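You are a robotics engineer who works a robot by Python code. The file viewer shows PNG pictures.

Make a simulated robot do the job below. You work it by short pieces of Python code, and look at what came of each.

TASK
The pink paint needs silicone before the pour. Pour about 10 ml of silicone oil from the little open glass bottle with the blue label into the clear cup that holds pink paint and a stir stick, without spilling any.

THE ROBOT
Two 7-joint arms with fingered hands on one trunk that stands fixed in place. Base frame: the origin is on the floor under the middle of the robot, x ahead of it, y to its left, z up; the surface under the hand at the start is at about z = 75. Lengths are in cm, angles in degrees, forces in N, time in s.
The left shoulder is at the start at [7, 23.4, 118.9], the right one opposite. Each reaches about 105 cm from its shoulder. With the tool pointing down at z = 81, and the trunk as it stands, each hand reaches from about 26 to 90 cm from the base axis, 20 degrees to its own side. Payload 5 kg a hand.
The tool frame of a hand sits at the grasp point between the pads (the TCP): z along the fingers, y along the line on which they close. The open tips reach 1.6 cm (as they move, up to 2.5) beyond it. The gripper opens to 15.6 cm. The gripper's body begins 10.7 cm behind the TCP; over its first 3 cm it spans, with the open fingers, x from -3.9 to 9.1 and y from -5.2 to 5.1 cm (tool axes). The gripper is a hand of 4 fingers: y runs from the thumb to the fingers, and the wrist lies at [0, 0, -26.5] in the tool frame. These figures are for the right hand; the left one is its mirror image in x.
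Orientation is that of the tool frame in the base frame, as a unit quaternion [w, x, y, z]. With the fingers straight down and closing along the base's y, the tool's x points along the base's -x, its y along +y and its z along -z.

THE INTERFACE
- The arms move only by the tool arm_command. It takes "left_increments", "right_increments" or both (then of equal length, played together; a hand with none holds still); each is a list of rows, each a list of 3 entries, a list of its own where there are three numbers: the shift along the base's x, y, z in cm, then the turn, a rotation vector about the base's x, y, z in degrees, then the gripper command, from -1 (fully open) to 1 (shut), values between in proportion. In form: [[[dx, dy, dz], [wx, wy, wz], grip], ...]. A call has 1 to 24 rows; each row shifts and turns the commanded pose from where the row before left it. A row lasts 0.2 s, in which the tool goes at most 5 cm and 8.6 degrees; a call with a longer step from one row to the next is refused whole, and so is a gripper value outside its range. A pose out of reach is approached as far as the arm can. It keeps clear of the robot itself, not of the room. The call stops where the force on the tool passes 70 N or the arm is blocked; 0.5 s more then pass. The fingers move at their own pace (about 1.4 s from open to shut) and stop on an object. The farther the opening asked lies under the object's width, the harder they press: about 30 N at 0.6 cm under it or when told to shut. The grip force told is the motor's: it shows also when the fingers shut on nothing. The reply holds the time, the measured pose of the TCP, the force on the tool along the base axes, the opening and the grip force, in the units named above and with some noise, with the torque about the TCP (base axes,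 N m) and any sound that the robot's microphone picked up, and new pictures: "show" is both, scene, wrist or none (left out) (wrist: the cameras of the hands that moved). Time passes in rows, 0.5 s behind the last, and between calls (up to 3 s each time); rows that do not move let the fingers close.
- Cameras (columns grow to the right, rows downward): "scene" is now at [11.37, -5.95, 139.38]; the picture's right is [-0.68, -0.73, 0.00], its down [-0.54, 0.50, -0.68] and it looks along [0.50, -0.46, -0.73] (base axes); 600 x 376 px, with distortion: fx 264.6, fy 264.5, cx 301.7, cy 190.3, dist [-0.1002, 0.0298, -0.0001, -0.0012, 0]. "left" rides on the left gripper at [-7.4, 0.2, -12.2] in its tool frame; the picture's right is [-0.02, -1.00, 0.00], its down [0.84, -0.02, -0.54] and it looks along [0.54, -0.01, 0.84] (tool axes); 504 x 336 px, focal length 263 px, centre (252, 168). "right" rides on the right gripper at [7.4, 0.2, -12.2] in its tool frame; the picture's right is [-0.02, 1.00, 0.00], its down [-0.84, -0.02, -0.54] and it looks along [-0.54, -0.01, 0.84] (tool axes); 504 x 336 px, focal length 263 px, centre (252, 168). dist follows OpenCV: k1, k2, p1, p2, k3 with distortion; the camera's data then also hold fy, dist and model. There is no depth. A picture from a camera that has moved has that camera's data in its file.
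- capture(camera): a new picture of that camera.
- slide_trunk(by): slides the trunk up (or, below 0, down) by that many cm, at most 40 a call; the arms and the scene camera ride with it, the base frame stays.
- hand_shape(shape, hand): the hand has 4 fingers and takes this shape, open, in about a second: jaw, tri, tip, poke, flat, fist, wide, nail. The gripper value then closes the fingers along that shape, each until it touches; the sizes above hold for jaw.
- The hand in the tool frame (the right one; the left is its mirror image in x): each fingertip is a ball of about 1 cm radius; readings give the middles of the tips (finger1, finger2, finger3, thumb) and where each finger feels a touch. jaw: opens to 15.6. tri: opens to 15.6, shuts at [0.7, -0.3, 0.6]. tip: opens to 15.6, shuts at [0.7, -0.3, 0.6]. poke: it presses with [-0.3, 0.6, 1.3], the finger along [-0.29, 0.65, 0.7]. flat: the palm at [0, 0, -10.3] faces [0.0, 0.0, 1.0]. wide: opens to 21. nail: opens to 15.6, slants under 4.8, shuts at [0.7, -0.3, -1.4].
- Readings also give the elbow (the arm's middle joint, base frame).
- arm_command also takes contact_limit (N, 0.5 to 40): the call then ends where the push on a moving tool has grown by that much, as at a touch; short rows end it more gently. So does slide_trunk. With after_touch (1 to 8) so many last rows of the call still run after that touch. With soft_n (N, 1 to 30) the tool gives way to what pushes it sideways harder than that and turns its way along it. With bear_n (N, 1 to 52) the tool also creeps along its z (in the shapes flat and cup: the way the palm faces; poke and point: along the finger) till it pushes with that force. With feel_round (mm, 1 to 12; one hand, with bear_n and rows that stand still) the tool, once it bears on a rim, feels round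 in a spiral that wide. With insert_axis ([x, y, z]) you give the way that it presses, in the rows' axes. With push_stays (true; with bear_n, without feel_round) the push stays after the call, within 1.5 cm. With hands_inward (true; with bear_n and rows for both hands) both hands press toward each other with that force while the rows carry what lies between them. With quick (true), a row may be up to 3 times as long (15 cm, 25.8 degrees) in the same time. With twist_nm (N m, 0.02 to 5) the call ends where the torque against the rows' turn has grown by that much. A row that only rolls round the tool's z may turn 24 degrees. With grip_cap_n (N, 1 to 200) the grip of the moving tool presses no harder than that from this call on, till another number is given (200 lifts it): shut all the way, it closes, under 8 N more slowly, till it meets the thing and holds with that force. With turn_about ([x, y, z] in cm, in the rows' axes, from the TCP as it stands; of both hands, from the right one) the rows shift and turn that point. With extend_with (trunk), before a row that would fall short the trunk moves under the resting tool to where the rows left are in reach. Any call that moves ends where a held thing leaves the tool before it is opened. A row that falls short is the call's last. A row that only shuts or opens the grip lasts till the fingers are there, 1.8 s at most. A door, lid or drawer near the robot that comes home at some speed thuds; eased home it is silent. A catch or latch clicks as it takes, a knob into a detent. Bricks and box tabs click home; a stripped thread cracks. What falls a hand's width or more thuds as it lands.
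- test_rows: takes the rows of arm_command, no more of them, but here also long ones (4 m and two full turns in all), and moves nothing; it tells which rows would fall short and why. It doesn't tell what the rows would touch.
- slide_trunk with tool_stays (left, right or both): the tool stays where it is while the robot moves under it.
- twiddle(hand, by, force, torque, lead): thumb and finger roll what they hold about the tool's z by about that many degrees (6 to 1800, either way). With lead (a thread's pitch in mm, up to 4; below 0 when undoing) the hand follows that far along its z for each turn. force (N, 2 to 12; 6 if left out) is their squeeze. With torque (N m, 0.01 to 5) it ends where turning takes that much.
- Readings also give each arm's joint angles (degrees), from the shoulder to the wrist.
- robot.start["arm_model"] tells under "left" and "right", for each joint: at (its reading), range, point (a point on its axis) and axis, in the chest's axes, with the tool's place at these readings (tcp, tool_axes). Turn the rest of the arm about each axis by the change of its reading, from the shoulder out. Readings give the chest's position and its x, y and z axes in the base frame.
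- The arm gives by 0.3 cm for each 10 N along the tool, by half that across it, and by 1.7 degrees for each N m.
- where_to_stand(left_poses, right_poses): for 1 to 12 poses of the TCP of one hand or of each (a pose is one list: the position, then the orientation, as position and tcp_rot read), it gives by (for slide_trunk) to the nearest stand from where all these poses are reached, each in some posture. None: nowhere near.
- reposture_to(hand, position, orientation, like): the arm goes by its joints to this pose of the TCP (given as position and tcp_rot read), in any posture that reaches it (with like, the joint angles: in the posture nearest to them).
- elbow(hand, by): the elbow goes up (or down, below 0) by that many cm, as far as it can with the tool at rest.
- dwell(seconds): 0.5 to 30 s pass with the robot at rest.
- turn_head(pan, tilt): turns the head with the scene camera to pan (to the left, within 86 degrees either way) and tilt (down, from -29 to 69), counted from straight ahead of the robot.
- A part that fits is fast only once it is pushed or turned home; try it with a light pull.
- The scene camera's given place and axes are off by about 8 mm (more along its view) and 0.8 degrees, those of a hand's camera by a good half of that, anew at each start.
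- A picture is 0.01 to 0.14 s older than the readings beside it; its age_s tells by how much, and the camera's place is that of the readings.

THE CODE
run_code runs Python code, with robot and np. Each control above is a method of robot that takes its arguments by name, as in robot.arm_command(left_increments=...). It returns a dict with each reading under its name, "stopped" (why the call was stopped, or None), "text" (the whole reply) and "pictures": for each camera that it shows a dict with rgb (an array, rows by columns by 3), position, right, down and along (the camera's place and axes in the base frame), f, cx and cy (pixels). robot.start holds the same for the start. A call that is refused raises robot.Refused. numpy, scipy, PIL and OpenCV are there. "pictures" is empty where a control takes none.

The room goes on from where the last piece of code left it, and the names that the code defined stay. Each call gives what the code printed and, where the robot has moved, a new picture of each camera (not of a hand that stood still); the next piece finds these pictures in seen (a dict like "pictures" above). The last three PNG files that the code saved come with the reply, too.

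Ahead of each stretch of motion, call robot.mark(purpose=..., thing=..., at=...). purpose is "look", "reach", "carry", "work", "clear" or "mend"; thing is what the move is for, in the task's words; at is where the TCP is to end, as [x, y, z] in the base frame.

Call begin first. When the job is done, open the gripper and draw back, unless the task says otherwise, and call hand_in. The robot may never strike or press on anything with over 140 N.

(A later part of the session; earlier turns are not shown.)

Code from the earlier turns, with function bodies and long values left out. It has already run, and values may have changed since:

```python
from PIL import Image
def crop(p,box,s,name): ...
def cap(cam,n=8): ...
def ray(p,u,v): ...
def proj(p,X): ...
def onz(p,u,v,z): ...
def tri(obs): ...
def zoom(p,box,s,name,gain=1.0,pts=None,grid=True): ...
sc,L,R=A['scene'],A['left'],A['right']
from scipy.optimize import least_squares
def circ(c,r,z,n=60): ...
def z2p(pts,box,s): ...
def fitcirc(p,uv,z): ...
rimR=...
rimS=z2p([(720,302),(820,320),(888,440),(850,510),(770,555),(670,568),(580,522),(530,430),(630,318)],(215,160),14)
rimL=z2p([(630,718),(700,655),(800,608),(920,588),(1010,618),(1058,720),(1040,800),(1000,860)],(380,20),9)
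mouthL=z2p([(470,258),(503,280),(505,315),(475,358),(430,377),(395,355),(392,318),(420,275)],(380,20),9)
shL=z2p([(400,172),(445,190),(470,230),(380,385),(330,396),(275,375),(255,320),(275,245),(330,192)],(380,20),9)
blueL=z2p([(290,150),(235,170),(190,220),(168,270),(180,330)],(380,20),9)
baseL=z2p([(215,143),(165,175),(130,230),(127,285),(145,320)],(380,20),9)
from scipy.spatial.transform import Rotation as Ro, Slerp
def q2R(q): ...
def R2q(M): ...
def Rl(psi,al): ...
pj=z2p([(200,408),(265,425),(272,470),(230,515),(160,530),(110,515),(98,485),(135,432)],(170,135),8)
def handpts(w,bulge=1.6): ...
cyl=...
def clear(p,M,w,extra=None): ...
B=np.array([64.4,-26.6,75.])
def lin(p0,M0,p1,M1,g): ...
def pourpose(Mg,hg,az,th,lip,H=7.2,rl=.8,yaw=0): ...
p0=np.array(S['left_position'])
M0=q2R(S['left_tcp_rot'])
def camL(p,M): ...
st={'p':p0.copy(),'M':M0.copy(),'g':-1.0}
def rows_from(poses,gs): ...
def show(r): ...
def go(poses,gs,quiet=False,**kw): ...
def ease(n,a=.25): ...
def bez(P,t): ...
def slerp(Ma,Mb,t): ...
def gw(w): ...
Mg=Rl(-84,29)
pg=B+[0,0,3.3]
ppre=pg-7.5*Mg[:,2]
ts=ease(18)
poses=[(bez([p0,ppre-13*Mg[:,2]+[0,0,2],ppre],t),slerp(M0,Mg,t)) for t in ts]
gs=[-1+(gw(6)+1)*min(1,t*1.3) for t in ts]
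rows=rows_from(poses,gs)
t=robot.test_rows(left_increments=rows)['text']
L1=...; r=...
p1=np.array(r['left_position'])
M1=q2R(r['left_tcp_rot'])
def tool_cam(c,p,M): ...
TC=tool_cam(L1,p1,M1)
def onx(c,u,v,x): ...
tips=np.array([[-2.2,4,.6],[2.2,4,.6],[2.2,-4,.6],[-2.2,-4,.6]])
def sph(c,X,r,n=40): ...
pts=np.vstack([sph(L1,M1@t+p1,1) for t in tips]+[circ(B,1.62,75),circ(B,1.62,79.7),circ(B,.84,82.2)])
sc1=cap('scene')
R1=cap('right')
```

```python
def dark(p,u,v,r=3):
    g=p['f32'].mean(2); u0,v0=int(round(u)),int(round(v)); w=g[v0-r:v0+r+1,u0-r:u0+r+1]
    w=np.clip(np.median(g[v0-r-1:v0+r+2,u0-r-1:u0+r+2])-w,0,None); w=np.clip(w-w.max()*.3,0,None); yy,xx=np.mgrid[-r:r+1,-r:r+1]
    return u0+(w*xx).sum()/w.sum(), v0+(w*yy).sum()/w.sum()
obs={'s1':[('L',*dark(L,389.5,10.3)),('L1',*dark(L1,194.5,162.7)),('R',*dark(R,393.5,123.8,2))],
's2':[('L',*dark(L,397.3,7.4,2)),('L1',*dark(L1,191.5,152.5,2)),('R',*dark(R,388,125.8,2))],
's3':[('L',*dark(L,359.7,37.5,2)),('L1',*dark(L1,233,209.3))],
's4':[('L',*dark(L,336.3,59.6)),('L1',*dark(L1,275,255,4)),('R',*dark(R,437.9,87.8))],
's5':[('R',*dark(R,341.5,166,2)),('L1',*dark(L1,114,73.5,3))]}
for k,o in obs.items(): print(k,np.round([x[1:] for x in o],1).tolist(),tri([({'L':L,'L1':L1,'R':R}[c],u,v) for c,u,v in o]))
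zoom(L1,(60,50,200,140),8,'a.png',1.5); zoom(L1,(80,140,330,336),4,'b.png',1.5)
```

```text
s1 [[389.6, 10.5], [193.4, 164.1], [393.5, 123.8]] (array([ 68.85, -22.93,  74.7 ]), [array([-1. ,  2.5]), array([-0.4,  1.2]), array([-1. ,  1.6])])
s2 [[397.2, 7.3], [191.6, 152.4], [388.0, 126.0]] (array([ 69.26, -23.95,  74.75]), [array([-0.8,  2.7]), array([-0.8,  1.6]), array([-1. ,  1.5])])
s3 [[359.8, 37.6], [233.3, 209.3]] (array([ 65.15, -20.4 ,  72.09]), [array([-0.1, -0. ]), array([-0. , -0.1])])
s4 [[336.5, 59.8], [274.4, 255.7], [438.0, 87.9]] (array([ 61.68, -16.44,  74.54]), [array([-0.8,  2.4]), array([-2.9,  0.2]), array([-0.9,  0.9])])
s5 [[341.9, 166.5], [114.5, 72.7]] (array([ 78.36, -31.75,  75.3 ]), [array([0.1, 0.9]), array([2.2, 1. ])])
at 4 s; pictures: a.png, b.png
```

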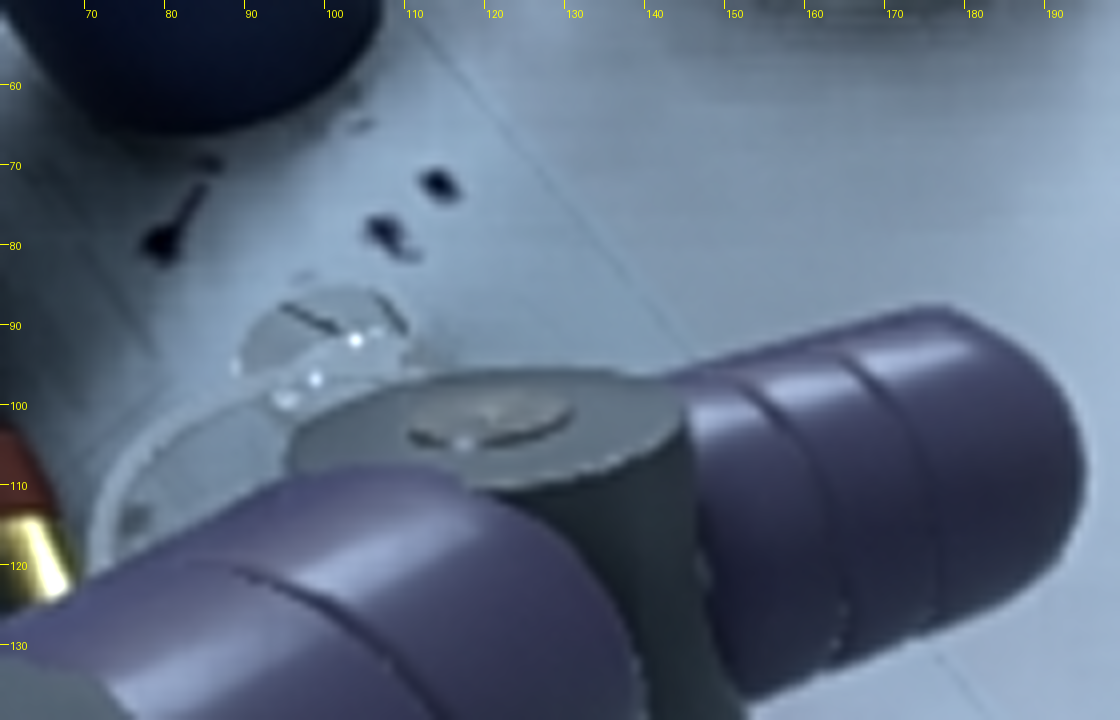

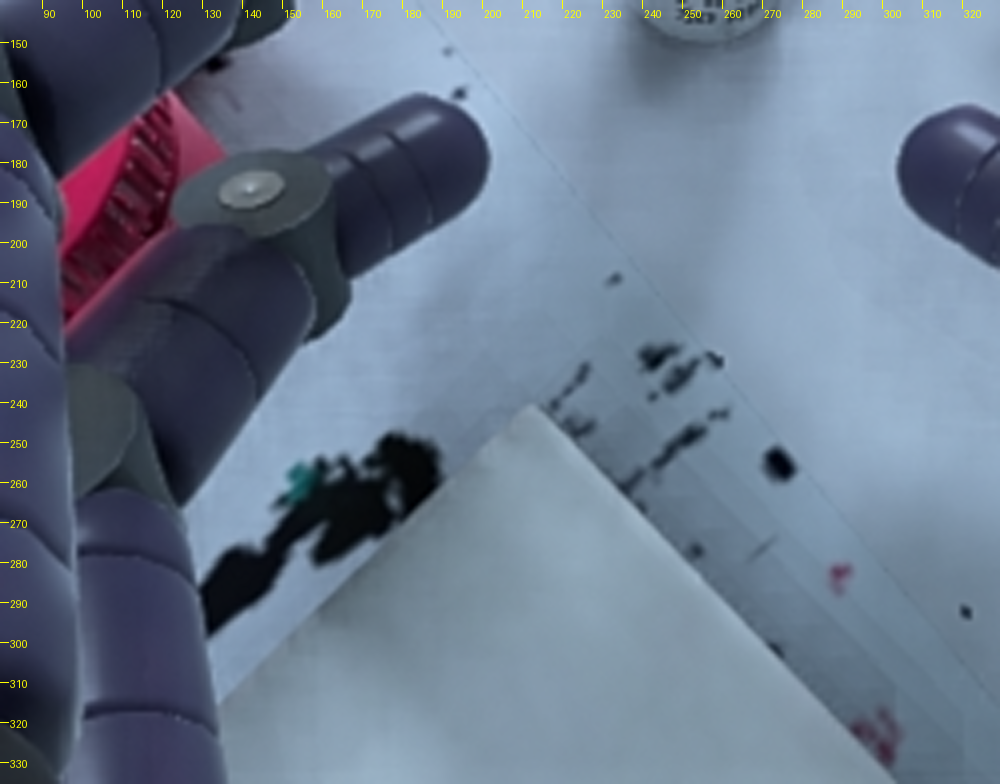

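```python
def cap(cam,n=8):
    rs=[robot.capture(camera=cam) for i in range(n)]; ps=[r['pictures'][cam] for r in rs]
    p=dict(ps[-1]); p['f32']=np.mean([q['rgb'].astype(float) for q in ps],0); p['rgb']=p['f32'].round().astype(np.uint8)
    for k in('position','right','down','along'): p[k]=np.mean([q[k] for q in ps],0)
    p['rs']=rs; return p
c=cap('left'); print(c['rs'][0].keys()); print(np.array([r['pictures']['left']['position'] for r in c['rs']]))
if 'left_position' in c['rs'][0]: print(np.array([r['left_position'] for r in c['rs']]), st['p'])
L1=c
def adj(c,q):
    C=np.c_[c['right'],c['down'],c['along']]; D=C@Ro.from_rotvec(np.radians(q[:3])).as_matrix()
    o=dict(c); o['right'],o['down'],o['along']=D.T; o['position']=c['position']+C@q[3:6]; return o
tp=[[('L',389.6,10.5),('L1',194.4,162.6),('R',393.5,123.8)],[('L',397.2,7.3),('L1',191.6,152.4),('R',388,126)],[('L',359.8,37.6),('L1',233.3,209.3)],
[('L',336.5,59.8),('L1',274.2,255.4),('R',438,87.9),('sc',203.5,236.8)],[('R',341.5,166),('L1',114.3,72.5),('sc',225.8,178.5)],[('L',321.1,79.7),('L1',321,292.3)],[('L',325.2,66.7),('L1',289.3,283)]]
z10=lambda P:z2p(P,(220,45),10)
circs={ # name:(centre idx, r0,z0,[(cam,pts)])
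'mouth':(0,.9,82.3,[('L',mouthL),('L1',z10([(400,86),(470,98),(530,130),(558,185),(264,190),(290,130),(340,98)]))]),
'base':(0,1.62,75,[('L',baseL),('L1',z10([(380,1062),(300,1048),(230,1010),(185,960),(460,1045),(520,1000),(548,940)]))]),
'bluelow':(0,1.63,76.7,[('L',blueL),('L1',z10([(380,917),(300,905),(230,870),(190,830),(460,905),(530,865),(560,825)]))]),
'bluetop':(0,1.63,79.7,[('L',shL[5:]),('L1',z10([(400,657),(320,648),(250,622),(190,570),(480,648),(550,620),(595,575)]))]),
'oil':(0,1.4,79.5,[('L1',z10([(390,398),(310,410),(250,448),(205,520),(470,412),(540,455),(572,520)]))]),
'rim':(1,3.72,84,[('R',rimR),('sc',rimS),('L',rimL),('L1',z2p([(480,45),(600,75),(720,88),(830,75),(920,45)],(290,0),7))]),
'paint':(1,2.7,78.3,[('L1',z2p([(180,385),(215,455),(290,512),(400,543),(500,538),(570,490),(587,435),(555,360),(500,295),(430,268),(330,268),(215,295)],(290,0),7)),
   ('R',z2p([(460,175),(497,230),(503,290),(480,365),(420,437),(285,490),(232,472)],(325,40),11))]),
'cupbase':(1,2.3,75,[('L1',z2p([(160,555),(185,610),(240,655),(410,668),(450,630)],(290,0),7)),('L',z2p([(500,532),(430,560),(375,615),(350,680)],(380,20),9)),('R',z2p([(133,290),(160,215),(145,355),(185,410)],(325,40),11))])}
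names=list(circs)
tipsil={0:z2p([(278,340),(262,395),(230,425),(255,280),(215,250)],(140,30),5)}
def unpack(x):
    cams={'L':adj(L,x[:6]),'L1':adj(L1,x[:6]),'R':adj(R,x[6:12]),'sc':adj(sc,x[12:18])}
    return cams,x[18],x[19:23].reshape(2,2),x[23:23+2*len(names)].reshape(-1,2),x[23+2*len(names):].reshape(-1,2)
def res(x):
    cams,zt,C,RZ,TP=unpack(x); e=[x[:3]/.35,x[3:6]/.3,x[6:9]/.35,x[9:12]/.3,x[12:15]/.6,x[15:18]/.6,[(zt-75)/.3]]
    for o,X in zip(tp,TP):
        for c,u,v in o: e.append((proj(cams[c],[*X,zt])[0]-[u,v])/.5)
    for n,(rr,z) in zip(names,RZ):
        if 'base' in n: e.append([(z-zt-.08)/.08])
        if n=='oil': e.append([(rr-1.4)/.1])
        for c,uv in circs[n][3]:
            X=np.array([onz(cams[c],u,v,z) for u,v in uv]); D=np.linalg.norm(X-cams[c]['position'],axis=1)
            e.append((np.linalg.norm(X[:,:2]-C[circs[n][0]],axis=1)-rr)/D*263/.7)
    # fingertip mid-line seen in L1
    pr=proj(cams['L1'],tips@st['M'].T+st['p'])
    e.append((np.array([(pr[0]+pr[3])/2,(pr[1]+pr[2])/2]).ravel()-[254.5,111.5,252.8,181.5])/1.2)
    return np.concatenate(e)
x0=np.r_[np.zeros(18),75,64,-26.6,57,-33.8,np.ravel([circs[n][1:3] for n in names]),np.ravel([onz({'L':L,'R':R}[o[0][0]],*o[0][1:],75)[:2] for o in tp])]
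s=least_squares(res,x0); X0=s.x; cams,zt,C,RZ,TP=unpack(X0)
print('rms',np.sqrt(np.mean(s.fun**2)),'cam',X0[:18].reshape(3,6),'table',zt,C,dict(zip(names,RZ)),sep='\n')
print(np.sqrt(np.diag(np.linalg.inv(s.jac.T@s.jac)))[18:39])
```

```text
dict_keys(['stopped', 'text', 'taken', 'pictures'])
[[ 63.25 -12.95  94.27]
 [ 63.25 -12.95  94.27]
 [ 63.25 -12.95  94.27]
 [ 63.25 -12.95  94.27]
 [ 63.25 -12.95  94.27]
 [ 63.25 -12.95  94.27]
 [ 63.25 -12.95  94.27]
 [ 63.25 -12.95  94.27]]
rms
1.073782830160336
cam
[[-0.45  0.01 -0.05 -0.13  0.07  0.17]
 [-0.15  0.16  0.34 -0.19  0.05 -0.33]
 [ 1.42 -0.21 -1.01 -0.3   0.78  3.84]]
table
75.00972808112003
[[ 64.03 -26.15]
 [ 56.96 -33.7 ]]
{'mouth': array([ 0.89, 82.72]), 'base': array([ 1.63, 75.08]), 'bluelow': array([ 1.64, 77.2 ]), 'bluetop': array([ 1.65, 80.25]), 'oil': array([ 1.34, 79.63]), 'rim': array([ 3.7 , 84.29]), 'paint': array([ 2.63, 77.96]), 'cupbase': array([ 2.18, 75.1 ])}
[0.13 0.04 0.12 0.05 0.11 0.03 0.13 0.05 0.14 0.06 0.19 0.07 0.17 0.04
 0.15 0.03 0.11 0.02 0.11 0.05 0.13]
at 4 s; pictures: none, as the robot has not moved
```

```python
B=np.array([*C[0],75.0]); CUP=C[1].copy()
Lc,L1c,Rc,scc=cams['L'],cams['L1'],cams['R'],cams['sc']
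wL=z2p([(170,536),(230,555),(262,605),(245,665),(200,703),(150,713),(95,690),(72,635),(85,585),(120,550)],(300,0),5)
wR0=z2p([(490,97),(420,118),(330,185),(270,260),(241,350),(260,420),(330,453),(420,438),(500,385)],(440,10),8)
wR1=z2p([(500,65),(420,90),(340,150),(275,240),(253,320),(275,390),(350,422),(440,400),(505,355)],(440,10),8)
for z in(81,81.5,82,82.5): print(z,fitcirc(Lc,wL,z)[0],fitcirc(Rc,wR0,z)[0],fitcirc(Rc,wR1,z)[0])
pjR=z2p([(890,225),(850,250),(815,295),(945,262),(985,315),(997,360),(950,385),(910,395)],(290,120),7)
pjRb=z2p([(870,122),(800,135),(750,175),(728,225),(745,285)],(290,120),7)
print('jar base',fitcirc(Rc,pjRb,75.1))
for z in(79.5,80,80.5,81): print(z,fitcirc(Rc,pjR[:3].tolist()+pjR[5:].tolist(),z)[0],fitcirc(scc,pj,z)[0],onz(L1c,124,180,z),onz(L1c,122,163,z),onz(L1c,95,193,z))
TC=tool_cam(L1c,st['p'],st['M'])
for u,v,x in[(365,191,1.0),(142.5,186.5,1.0),(415,250,.9),(98,250,.9),(120,101,-3.4),(374,113,-3.4),(30,147,-3.5)]: print(onx(TC,u,v,x))
prof=[(1.64,75.1),(1.64,80.25),(1.64,80.6),(1.45,81.1),(.89,81.6),(.89,82.72)]
zoom(L1c,(220,45,295,160),10,'a.png',1.5,pts=np.vstack([circ(B,r,z,40) for r,z in prof]+[circ(B,1.34,79.63)]))
```

```text
81 [ 52.86 -15.76   3.09] [ 53.49 -14.58   3.08] [ 52.91 -14.66   3.03]
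81.5 [ 53.08 -15.59   3.05] [ 53.4  -15.     3.04] [ 52.84 -15.08   2.99]
82 [ 53.3  -15.42   3.01] [ 53.32 -15.42   3.01] [ 52.76 -15.5    2.96]
82.5 [ 53.52 -15.25   2.97] [ 53.23 -15.84   2.97] [ 52.68 -15.92   2.92]
jar base (array([ 74.85, -17.99,   3.14]), np.float64(0.08311865366921989))
79.5 [ 75.39 -17.24   3.33] [ 74.44 -19.57   3.24] [ 71.38 -18.72  79.5 ] [ 71.89 -19.83  79.5 ] [ 72.76 -17.7   79.5 ]
80 [ 75.06 -17.61   3.29] [ 73.89 -19.46   3.21] [ 71.11 -18.52  80.  ] [ 71.6  -19.59  80.  ] [ 72.44 -17.54  80.  ]
80.5 [ 74.74 -17.99   3.26] [ 73.35 -19.35   3.18] [ 70.83 -18.33  80.5 ] [ 71.31 -19.36  80.5 ] [ 72.11 -17.37  80.5 ]
81 [ 74.41 -18.37   3.22] [ 72.81 -19.24   3.16] [ 70.56 -18.13  81.  ] [ 71.01 -19.12  81.  ] [ 71.79 -17.21  81.  ]
[ 1.   -5.62 -1.67]
[ 1.    5.58 -1.67]
[ 0.9  -6.17 -5.42]
[ 0.9   5.84 -5.66]
[-3.4   5.58 -1.75]
[-3.4  -4.55 -2.32]
[-3.5   6.34 -5.78]
at 4 s; pictures: a.png
```

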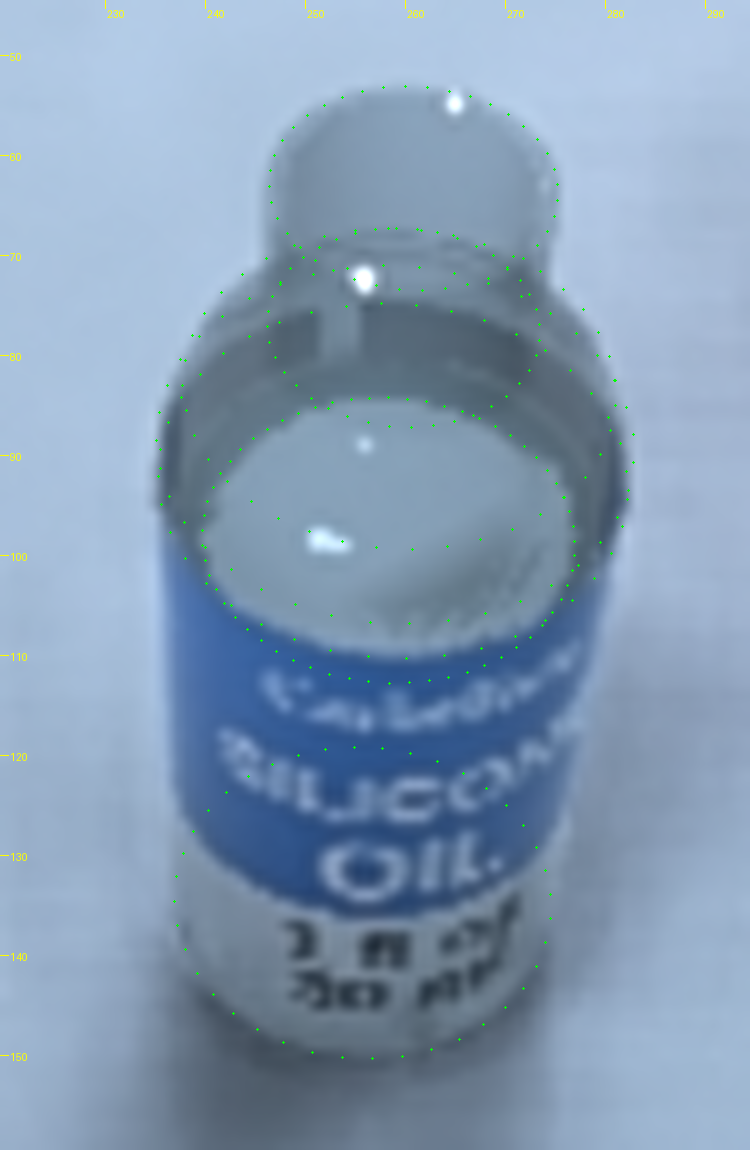

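```python
def handpts(w):
    P=[]
    for sx in(-2.2,2.2):
        for sy in(-1,1):
            yt=w/2+1
            J=np.array([[sx,sy*4,-10.3],[sx,sy*(6.3+.5*(yt-4)),-5.5],[sx,sy*(5.65+.85*(yt-4)),-1.7],[sx,sy*yt,.6]])
            for k,(a,b) in enumerate(zip(J[:-1],J[1:])):
                for t in np.linspace(0,1,6): P.append([*(a+(b-a)*t),1.35 if k<2 else 1.35-.35*t])
    for x in np.linspace(-2.7,2.7,4):
        for y in np.linspace(-4.1,4.1,5):
            for z in(-11.7,-13.5,-15): P.append([x,y,z,1.5])
    for z in(-18,-21,-24,-26.5): P.append([0,0,z,4.5])
    for y in(-1.2,0,1.2): P.append([-7.6,y,-13,2.0])
    return np.array(P)
cyl['water']=(52.76,-15.5,3.15,82.1); cyl['pinkjar']=(74.8,-18,3.45,80.6); cyl['pinkcup']=(*CUP,3.85,84.4); cyl['navy']=(50,-39.4,3.85,84.4)
print('now',clear(st['p'],st['M'],6))
Mg=Rl(-87,29); HG=3.35; pg=B+[0,0,HG]-.6*Mg[:,2]
ts=ease(10,.3); pa,Ma=st['p'].copy(),st['M'].copy()
poses=[(bez([pa,pa+[.35,-2.5,-.3],pg-2.5*Mg[:,2],pg],t),slerp(Ma,Mg,min(1,t*2.5))) for t in ts]
gs=[gw(4.7)]*10
for (p,M),g in zip(poses,gs): print(p,clear(p,M,4.7))
def pourpose(az,th,lip,yaw):
    d=np.array([np.cos(np.radians(az)),np.sin(np.radians(az)),0]); a=np.cross([0,0,1],d)
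    T=Ro.from_rotvec(a*np.radians(th)).as_matrix(); Y=Ro.from_euler('z',yaw,degrees=True).as_matrix()
    M=T@Y@Mg; base=np.array(lip)-T@(np.array([0,0,7.7])+d*.8)
    return base-M@bT,M
bT=Mg.T@(B-pg); axT=Mg.T@[0,0,1.]
bt=np.array([[*(bT+axT*h),r] for h,r in[(.8,1.8),(2,1.64),(3,1.64),(4.6,1.7),(6.9,.95)]])
for az,yaw in[(-3,28),(-10,22),(0,25),(0,35),(-5,15)]:
    PP=[(pg,Mg),(pg+[0,0,12],Mg)]; print('--',az,yaw,'phi',az-(-87+yaw))
    d=np.array([np.cos(np.radians(az)),np.sin(np.radians(az)),0])
    for th in(20,40,60,70,80,90,100,110):
        lip=np.r_[CUP,88.3+max(0,75-th)*.09]-d*1.0
        p,M=pourpose(az,th,lip,yaw); PP.append((p,M))
        if th<100: print(th,p,clear(p,M,2.8,bt),proj(camL(p,M),[*CUP,78.2]).round())
    print(robot.test_rows(left_increments=rows_from(PP,[0]*len(PP)))['text'].split('\n')[0][:150])
```

```text
now {'pinkjar': 1.0, 'water': -0.2, 'canvas': 3.1, 'table': 3.7}
[ 63.74 -20.25  81.91] {'pinkjar': 1.5, 'water': 0.1, 'canvas': 3.0, 'table': 3.7}
[ 63.8  -20.75  81.81] {'pinkjar': 1.4, 'water': 0.1, 'canvas': 3.1, 'table': 3.6}
[ 63.87 -21.49  81.56] {'pinkjar': 1.1, 'water': 0.3, 'canvas': 3.2, 'table': 3.3}
[ 63.92 -22.26  81.14] {'pinkjar': 0.8, 'water': 0.5, 'canvas': 3.2, 'table': 2.9}
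[ 63.95 -22.97  80.63] {'pinkjar': 0.6, 'water': 0.8, 'tin': 3.7, 'canvas': 3.1, 'table': 2.4}
[ 63.95 -23.65  80.06] {'pinkjar': 0.4, 'water': 1.0, 'tin': 3.2, 'canvas': 3.0, 'table': 1.8}
[ 63.96 -24.37  79.48] {'pinkjar': 0.4, 'water': 1.3, 'pinkcup': 3.6, 'tin': 2.7, 'canvas': 2.8, 'table': 1.3}
[ 63.98 -25.03  79.  ] {'pinkjar': 0.4, 'water': 1.6, 'pinkcup': 3.0, 'tin': 2.4, 'canvas': 2.7, 'table': 0.8}
[ 63.99 -25.47  78.73] {'pinkjar': 0.5, 'water': 1.8, 'pinkcup': 2.6, 'tin': 2.2, 'canvas': 2.7, 'table': 0.5}
[ 64.   -25.62  78.64] {'pinkjar': 0.5, 'water': 1.8, 'pinkcup': 2.5, 'tin': 2.2, 'canvas': 2.6, 'table': 0.4}
-- -3 28 phi 56
20 [ 53.58 -33.08  89.81] {'pinkcup': 0.9, 'navy': 2.0, 'stick': 2.0} [[189. 168.]]
40 [ 52.55 -33.03  89.04] {'pinkcup': 1.2, 'navy': 1.4, 'stick': 2.3} [[150. 124.]]
60 [ 51.93 -33.    88.57] {'pinkcup': 1.3, 'navy': 1.6, 'stick': 2.8} [[116.  75.]]
70 [ 51.81 -32.99  88.39] {'pinkcup': 0.5, 'navy': 1.8, 'stick': 3.1} [[102.  48.]]
80 [ 51.81 -32.99  88.67] {'pinkcup': 0.1, 'navy': 2.4, 'stick': 3.4} [[87. 19.]]
90 [ 51.93 -33.    89.39] {'pinkcup': 0.3, 'navy': 3.0, 'stick': 3.8} [[ 68. -16.]]
every row is in reach
-- -10 22 phi 55
20 [ 53.67 -32.68  89.81] {'pinkcup': 0.9, 'navy': 2.3, 'stick': 1.8} [[190. 167.]]
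40 [ 52.65 -32.5   89.05] {'pinkcup': 1.3, 'navy': 2.0, 'stick': 2.0} [[151. 123.]]
60 [ 52.05 -32.39  88.57] {'pinkcup': 1.4, 'navy': 2.2, 'stick': 2.5} [[118.  73.]]
70 [ 51.93 -32.37  88.4 ] {'pinkcup': 0.5, 'navy': 2.4, 'stick': 2.8} [[105.  46.]]
80 [ 51.93 -32.37  88.68] {'pinkcup': 0.2, 'navy': 3.0, 'stick': 3.2} [[90. 17.]]
90 [ 52.06 -32.39  89.4 ] {'pinkcup': 0.4, 'navy': 3.4, 'stick': 3.5} [[ 71. -18.]]
left hand would fall short: row 10 (row 10: joint 2 at its end (1 is at the shoulder); short by 0.4 cm and 5.0 degrees; the last pose is in reach with
-- 0 25 phi 62
20 [ 53.59 -33.23  89.79] {'pinkcup': 0.9, 'navy': 1.9, 'stick': 1.8} [[184. 174.]]
40 [ 52.55 -33.23  89.01] {'pinkcup': 1.0, 'navy': 1.2, 'stick': 2.0} [[141. 133.]]
60 [ 51.93 -33.23  88.53] {'pinkcup': 1.0, 'navy': 1.3, 'stick': 2.6} [[103.  86.]]
70 [ 51.79 -33.23  88.34] {'pinkcup': 0.2, 'navy': 1.5, 'stick': 2.9} [[87. 59.]]
80 [ 51.78 -33.23  88.63] {'pinkcup': -0.2, 'navy': 2.2, 'stick': 3.3} [[70. 30.]]
90 [ 51.9  -33.23  89.35] {'pinkcup': 0.0, 'navy': 2.7, 'stick': 3.7} [[48. -5.]]
every row is in reach
-- 0 35 phi 52
20 [ 53.52 -33.28  89.82] {'pinkcup': 0.9, 'navy': 1.9, 'stick': 2.3} [[192. 165.]]
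40 [ 52.49 -33.28  89.06] {'pinkcup': 1.4, 'navy': 1.2, 'stick': 2.7} [[156. 119.]]
60 [ 51.89 -33.28  88.59] {'pinkcup': 1.5, 'navy': 1.3, 'stick': 3.1} [[125.  69.]]
70 [ 51.77 -33.28  88.42] {'pinkcup': 0.7, 'navy': 1.5, 'stick': 3.4} [[112.  42.]]
80 [ 51.77 -33.28  88.7 ] {'pinkcup': 0.4, 'navy': 2.2, 'stick': 3.7} [[99. 12.]]
90 [ 51.9  -33.28  89.42] {'pinkcup': 0.6, 'navy': 3.0, 'stick': 3.9} [[ 81. -23.]]
every row is in reach
-- -5 15 phi 67
20 [ 53.69 -32.92  89.78] {'pinkcup': 0.9, 'navy': 2.1, 'stick': 1.3} [[181. 179.]]
40 [ 52.64 -32.83  88.99] {'pinkcup': 0.8, 'navy': 1.5, 'stick': 1.5} [[134. 141.]]
60 [ 52.01 -32.78  88.49] {'pinkcup': 0.8, 'navy': 1.7, 'stick': 2.1} [[93. 95.]]
70 [ 51.87 -32.76  88.31] {'pinkcup': -0.1, 'navy': 2.0, 'stick': 2.5} [[76. 69.]]
80 [ 51.85 -32.76  88.58] {'pinkcup': -0.4, 'navy': 2.6, 'stick': 2.9} [[56. 40.]]
90 [ 51.97 -32.77  89.31] {'pinkcup': -0.2, 'navy': 2.7, 'stick': 3.4} [[32.  5.]]
every row is in reach
at 4 s; pictures: scene
```

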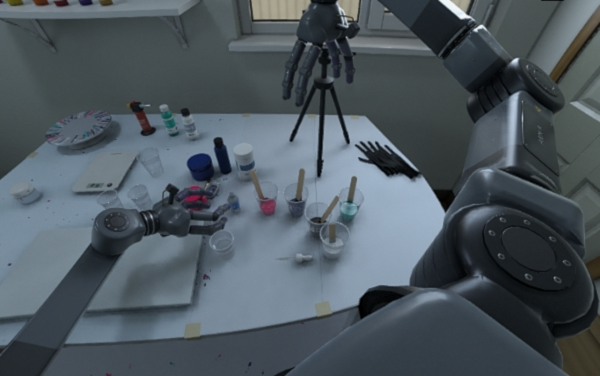

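```python
Mg=Rl(-85,29); pg=B+[0,0,HG]-.6*Mg[:,2]
ts=ease(11,.35)
poses=[(bez([pa,pa+[.9,-2.2,.4],pg-2.5*Mg[:,2],pg],t),slerp(Ma,Mg,min(1,t*2.5))) for t in ts]
gs=[gw(4.5)]*11
for (p,M),g in zip(poses,gs): print(p,clear(p,M,4.5))
robot.mark(purpose='reach',thing='little glass bottle with the blue label',at=list(map(float,pg)))
r=go(poses,gs)
L2=cap('left'); L2c=adj(L2,X0[:6])
prof=[(1.64,75.1),(1.64,80.25),(.89,82.72)]
zoom(L2c,(152,40,352,240),5,'a.png',1.5,pts=np.vstack([circ(B,r_,z,40) for r_,z in prof]+[circ(B,1.34,79.63)]))
```

```text
[ 63.76 -20.2   81.96] {'pinkjar': 1.6, 'water': 0.2, 'canvas': 3.1, 'table': 3.7}
[ 63.88 -20.54  81.98] {'pinkjar': 1.4, 'water': 0.3, 'canvas': 3.2, 'table': 3.8}
[ 64.03 -21.08  81.92] {'pinkjar': 1.2, 'water': 0.4, 'canvas': 3.4, 'table': 3.7}
[ 64.13 -21.78  81.66] {'pinkjar': 1.0, 'water': 0.5, 'canvas': 3.5, 'table': 3.4}
[ 64.14 -22.51  81.18] {'pinkjar': 0.8, 'water': 0.7, 'canvas': 3.4, 'table': 3.0}
[ 64.08 -23.21  80.58] {'pinkjar': 0.7, 'water': 0.9, 'tin': 3.7, 'canvas': 3.3, 'table': 2.4}
[ 64.01 -23.93  79.92] {'pinkjar': 0.6, 'water': 1.1, 'tin': 3.2, 'canvas': 3.1, 'table': 1.7}
[ 63.96 -24.63  79.32] {'pinkjar': 0.7, 'water': 1.3, 'pinkcup': 3.3, 'tin': 2.8, 'canvas': 2.9, 'table': 1.1}
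[ 63.96 -25.17  78.92] {'pinkjar': 0.7, 'water': 1.5, 'pinkcup': 2.9, 'tin': 2.6, 'canvas': 2.8, 'table': 0.7}
[ 63.97 -25.51  78.71] {'pinkjar': 0.8, 'water': 1.6, 'pinkcup': 2.6, 'tin': 2.5, 'canvas': 2.8, 'table': 0.5}
[ 63.98 -25.63  78.64] {'pinkjar': 0.8, 'water': 1.6, 'pinkcup': 2.5, 'tin': 2.4, 'canvas': 2.7, 'table': 0.4, 'stick': 3.9}
t: 6.4
left_position: [63.94, -25.44, 78.56]
left_tcp_rot: [0.374, 0.582, 0.634, -0.345]
left_ft_force: [0.0, -0.5, 0.5]
left_ft_torque: [0.0, 0.02, 0.0]
left_width: 4.52
left_grip_force: 0.1
left_shape: jaw
left_fingertips: [[-2.21, 3.1, 0.53], [2.16, 3.18, 0.59], [2.21, -3.18, 0.58], [-2.15, -3.2, 0.59]]
left_joint angles: [46.3, 13.1, -67.4, 63.1, -74.0, 41.3, -162.3]
left_elbow: [33.14, 28.19, 95.66]
left joints allow a turn about the tool's z of: [10.0, -360.0]
trunk travel left (down, up): [-57.5, 36.5]
chest position: [-0.15, -0.05, 118.85]
at 6 s; pictures: scene, left, a.png
```

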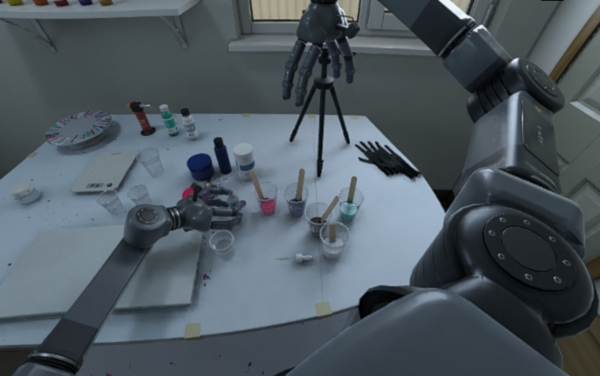

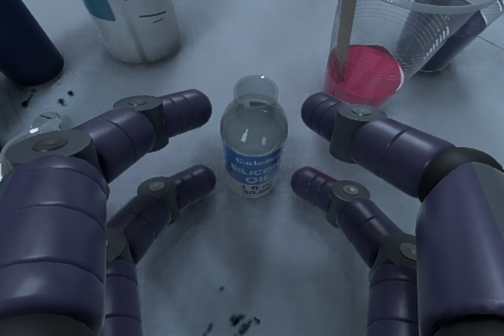

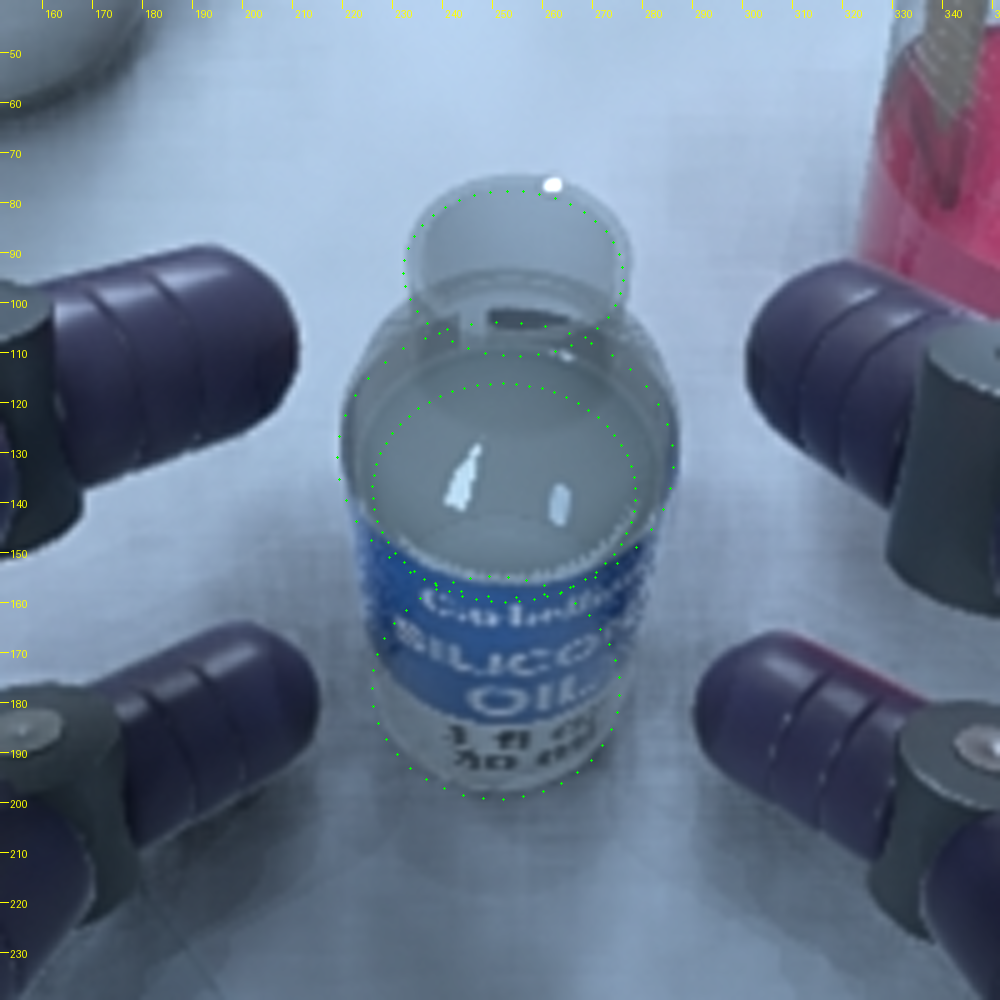

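```python
z5=lambda P:z2p(P,(152,40),5)
zoom(L2,(210,65,300,210),8,'a.png',1.6)
zoom(L2,(310,0,450,120),8,'b.png',1.6)
print(L2['position'],camL(st['p'],st['M'])['position'], L1['position'],camL(pa,Ma)['position'])
```

```text
[ 63.43 -18.5   90.94] [ 63.45 -18.44  90.98] [ 63.25 -12.95  94.27] [ 63.06 -12.9   94.27]
at 6 s; pictures: a.png, b.png
```

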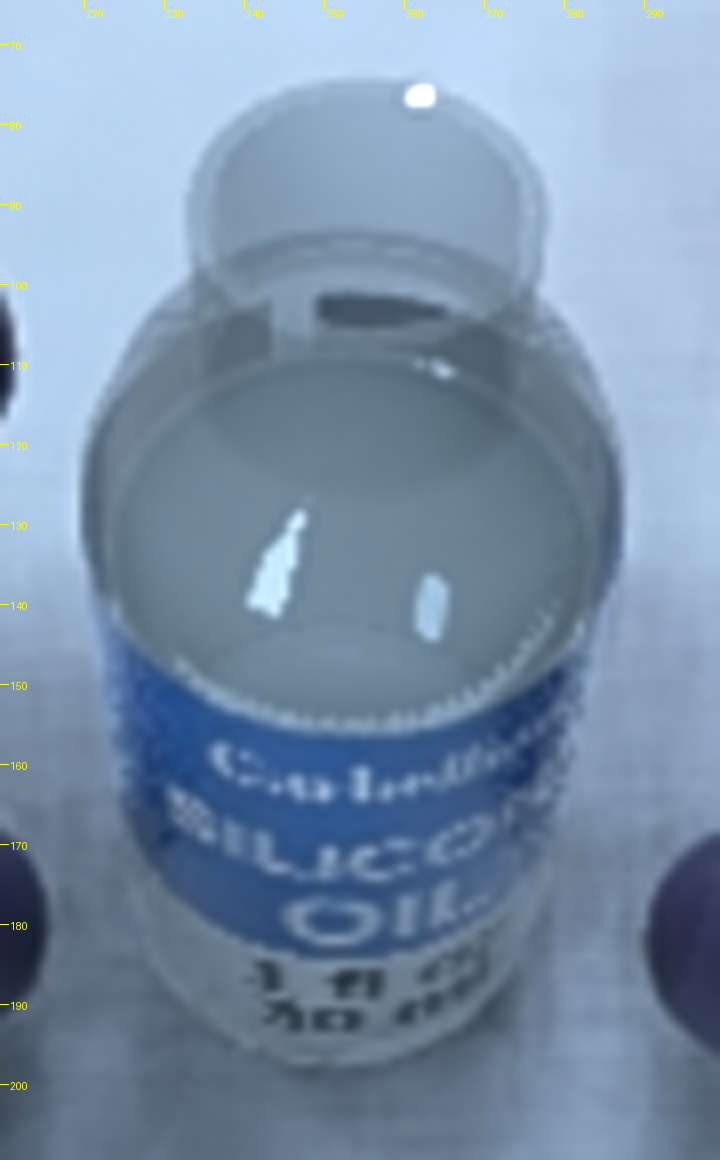

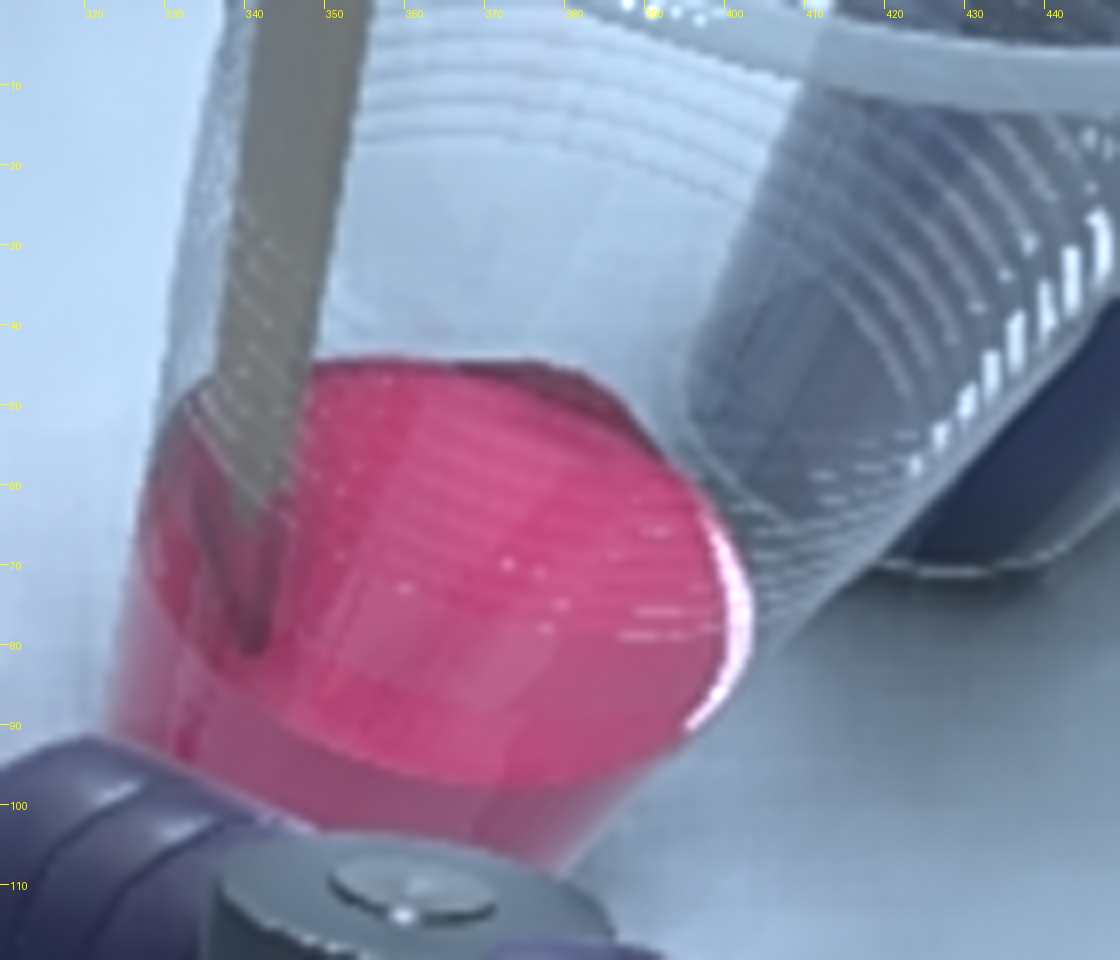

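```python
z8=lambda P:z2p(P,(210,65),8); z8b=lambda P:z2p(P,(310,0),8)
circs['mouth'][3].append(('L2',z8([(365,78),(290,90),(225,130),(186,210),(440,92),(505,132),(548,215)])))
circs['base'][3].append(('L2',z8([(340,1067),(260,1055),(195,1015),(150,955),(420,1052),(490,1005),(535,940)])))
circs['bluelow'][3].append(('L2',z8([(340,960),(260,948),(190,905),(145,850),(420,945),(490,905)])))
circs['bluetop'][3].append(('L2',z8([(350,733),(270,724),(190,695),(120,635),(430,724),(510,695),(580,635)])))
circs['oil2']=(0,1.45,80,[('L2',z8([(350,352),(270,362),(190,405),(130,470),(110,540),(430,368),(510,405),(575,470),(596,545)]))])
circs['paint']=(1,2.6,78,[('L2',z8b([(142,550),(175,635),(260,710),(380,765),(520,787),(630,772),(700,725),(752,620),(720,520),(650,455),(550,405),(450,378),(350,372)])),
  ('L1',z2p([(180,385),(215,455),(290,512),(400,543),(500,538),(570,490),(587,435),(555,360),(500,312),(420,282),(330,272)],(290,0),7)),
  ('R',z2p([(460,175),(495,230),(499,290),(475,360),(420,430),(285,480),(232,462)],(325,40),11))])
tp[3]=tp[3][:3]; tp[4]=tp[4][:2]
tp[4].append(('L2',*dark(L2,61,101,3)))
names=list(circs)
st1=(pa,Ma)
def unpack(x):
    cams={'L':adj(L,x[:6]),'L1':adj(L1,x[:6]),'L2':adj(L2,x[:6]),'R':adj(R,x[6:12]),'sc':adj(sc,x[12:18])}
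    cams['L1']['position']=cams['L1']['position']+x[-6:-3]; cams['L2']['position']=cams['L2']['position']+x[-3:]
    return cams,x[18],x[19:23].reshape(2,2),x[23:23+2*len(names)].reshape(-1,2),x[23+2*len(names):-6].reshape(-1,2)
def res(x):
    cams,zt,C,RZ,TP=unpack(x); e=[x[:3]/.35,x[3:6]/.3,x[6:9]/.35,x[9:12]/.3,x[12:15]/.6,x[15:18]/.6,[(zt-75)/.3],x[-6:]/.07]
    for o,X in zip(tp,TP):
        for c,u,v in o: e.append((proj(cams[c],[*X,zt])[0]-[u,v])/.5)
    for n,(rr,z) in zip(names,RZ):
        if 'base' in n: e.append([(z-zt-.08)/.08])
        for c,uv in circs[n][3]:
            X=np.array([onz(cams[c],u,v,z) for u,v in uv]); D=np.linalg.norm(X-cams[c]['position'],axis=1)
            e.append((np.linalg.norm(X[:,:2]-C[circs[n][0]],axis=1)-rr)/D*263/.7)
    pr=proj(adj(camL(pa,Ma),x[:6]),tips@Ma.T+pa)
    e.append((np.array([(pr[0]+pr[3])/2,(pr[1]+pr[2])/2]).ravel()-[254.5,111.5,252.8,181.5])/1.5)
    return np.concatenate(e)
x0=np.r_[np.zeros(18),75,64,-26.2,57,-33.8,np.ravel([circs[n][1:3] for n in names]),np.ravel([onz({'L':L,'R':R}[o[0][0]],*o[0][1:],75)[:2] for o in tp]),np.zeros(6)]
s=least_squares(res,x0,loss='soft_l1'); X0=s.x; cams,zt,C,RZ,TP=unpack(X0)
print('rms',np.sqrt(np.mean(s.fun**2)),'cam',X0[:18].reshape(3,6),X0[-6:],'table',zt,C,dict(zip(names,RZ)),sep='\n')
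```

```text
rms
1.0717931072437692
cam
[[-0.16  0.1   0.17 -0.22  0.14  0.26]
 [-0.41  0.11  0.26  0.08 -0.07 -0.22]
 [ 0.29 -0.22  0.   -0.21 -0.3   0.02]]
[ 0.01 -0.    0.02  0.02  0.03 -0.09]
table
75.14415951954834
[[ 64.08 -26.2 ]
 [ 57.02 -33.56]]
{'mouth': array([ 0.9 , 82.68]), 'base': array([ 1.67, 75.17]), 'bluelow': array([ 1.62, 77.12]), 'bluetop': array([ 1.64, 80.22]), 'oil': array([ 1.33, 79.62]), 'rim': array([ 3.71, 84.36]), 'paint': array([ 2.55, 77.99]), 'cupbase': array([ 2.17, 75.25]), 'oil2': array([ 1.51, 79.82])}
at 6 s; pictures: none, as the robot has not moved
```

```python
B=np.array([*C[0],75.1]); CUP=C[1].copy()
R2=cap('right',16); sc2=cap('scene',16)
robot.mark(purpose='reach',thing='little glass bottle with the blue label',at=list(map(float,pg)))
r=go([(pg+[.03,-.05,0],Mg)]*4,[gw(3.6),gw(2.8),gw(2.0),1],grip_cap_n=12)
L3=cap('left'); zoom(L3,(182,55,332,225),6,'a.png',1.6)
```

```text
t: 8.1
left_position: [64.08, -25.62, 78.61]
left_tcp_rot: [0.375, 0.581, 0.635, -0.345]
left_ft_force: [0.6, 0.6, 0.1]
left_mean force: [-0.01, 0.01, -0.35]
left_ft_torque: [0.0, 0.01, 0.02]
left_width: 2.77
left_grip_force: 12.1
left_shape: jaw
left_fingertips: [[-2.22, 1.89, 0.42], [2.23, 1.95, 0.53], [2.2, -2.05, 0.5], [-2.25, -2.01, 0.5]]
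left_touch: [[-2.04, 1.21, 0.24], [2.1, 1.36, 0.66], [1.95, -1.43, 0.68], [-2.16, -1.37, 0.04]]
left_joint angles: [46.4, 12.9, -67.4, 62.8, -74.0, 41.4, -162.3]
left_elbow: [33.29, 28.39, 95.88]
left joints allow a turn about the tool's z of: [10.0, -360.0]
trunk travel left (down, up): [-57.5, 36.5]
chest position: [-0.15, -0.04, 118.85]
at 8 s; pictures: scene, left, a.png
```

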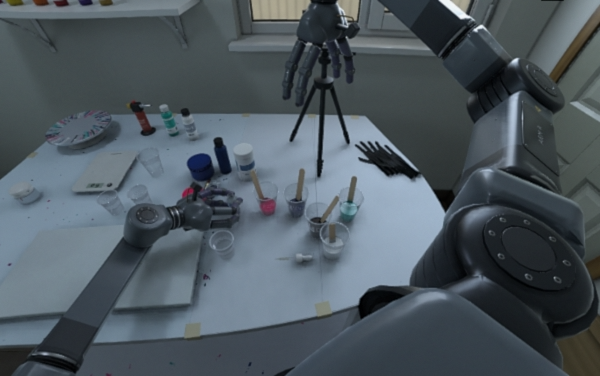

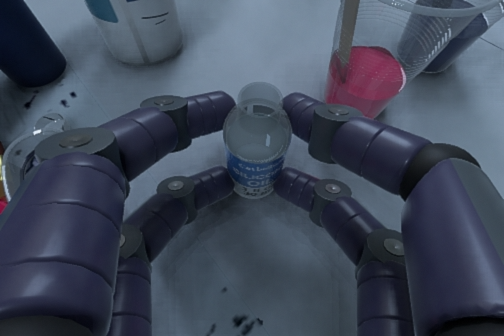

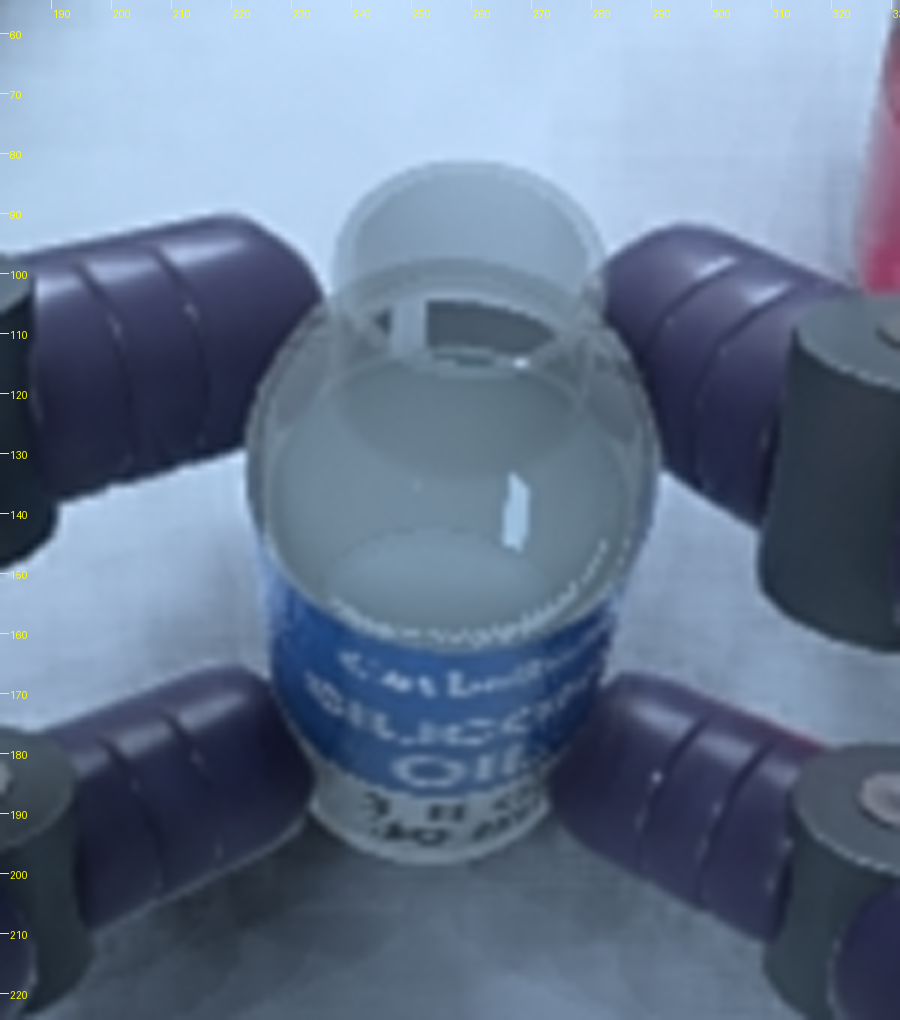

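```python
TCn=tool_cam(adj(camL(pg,Mg),X0[:6]),pg,Mg)
HB=7.55
ringdef={'mouth':(.9,7.55),'base':(1.64,.08),'bluelow':(1.63,2.0),'bluetop':(1.64,5.1)}
def ringres(cam,c,ax,r,uv):
    e=[]
    for u,v in uv:
        o,d=ray(cam,u,v); t=(c-o)@ax/(d@ax); e.append((np.linalg.norm(o+t*d-c)-r)/t*263)
    return np.array(e)
def fitbottle(obs,b0,a0):
    e1=np.cross(a0,[0,1,0]);e2=np.cross(a0,e1)
    def un(x): a=a0+x[3]*e1+x[4]*e2; return b0+x[:3],a/np.linalg.norm(a)
    def f(x):
        b,a=un(x); return np.concatenate([ringres(TCn,b+a*ringdef[k][1],a,ringdef[k][0],uv) for k,uv in obs.items()]+[x[:3]/.15])
    s=least_squares(f,np.zeros(5)); return *un(s.x),np.sqrt(np.mean(s.fun**2))
bT0=Mg.T@(B-pg); ax0=Mg.T@[0,0,1.]
o2={k:dict(circs[k][3])['L2'] for k in ringdef}
print(bT0,ax0); print('before',fitbottle(o2,bT0,ax0))
z6=lambda P:z2p(P,(182,55),6)
o3={'mouth':z6([(468,160),(410,170),(360,203),(333,260),(530,173),(580,210),(606,262)]),'base':z6([(430,864),(370,852),(320,820),(490,854),(540,822)]),
'bluelow':z6([(440,798),(380,790),(330,760),(500,788),(555,750)]),'bluetop':z6([(450,648),(390,641),(330,618),(280,575),(520,641),(580,615),(620,575)])}
bT,axT,e=fitbottle(o3,bT0,ax0); print('after',bT,axT,e,'world axis',Mg@axT,np.degrees(np.arccos((Mg@axT)[2])),Mg@bT+pg)
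def Vrem(th,ri=1.5,rn=.78,z0=.3,zs=5.35,zn=6.3,H=7.55,head=0.):
    z=np.linspace(z0,H,600); t=np.clip((z-zs)/(zn-zs),0,1); rr=rn+(ri-rn)*np.sqrt(1-t**2)*.5+(ri-rn)*(1-t)*.5
    th=np.radians(th); x=(z*np.cos(th)-(H*np.cos(th)-rn*np.sin(th))-head)/np.sin(th)
    u=np.clip(x/rr,-1,1); return np.trapezoid(rr**2*(np.arccos(u)-u*np.sqrt(1-u*u)),z)
for th in range(55,101,3): print(th,round(Vrem(th),1),round(Vrem(th,head=.1),1),round(Vrem(th,head=.2),1))
```

```text
[2.81 0.05 2.23] [-0.87  0.   -0.48]
before (array([2.79, 0.06, 2.07]), array([-0.88,  0.  , -0.48]), np.float64(0.4209865831547327))
after [ 2.81 -0.02  2.07] [-0.85 -0.01 -0.52] 0.3495309168321404 world axis [-0.02  0.04  1.  ] 2.5416279740733585 [ 64.01 -26.08  75.18]
55 39.1 39.8 40.4
58 38.2 39.0 39.7
61 37.2 38.0 38.9
64 35.8 36.8 37.8
67 34.2 35.3 36.4
70 32.0 33.4 34.7
73 29.0 30.7 32.2
76 25.3 27.1 28.9
79 21.3 23.2 25.1
82 17.3 19.2 21.0
85 13.3 15.1 17.0
88 9.6 11.3 13.0
91 6.1 7.6 9.3
94 3.2 4.5 5.9
97 1.3 2.1 3.2
100 0.5 0.9 1.6
at 8 s; pictures: none, as the robot has not moved
```

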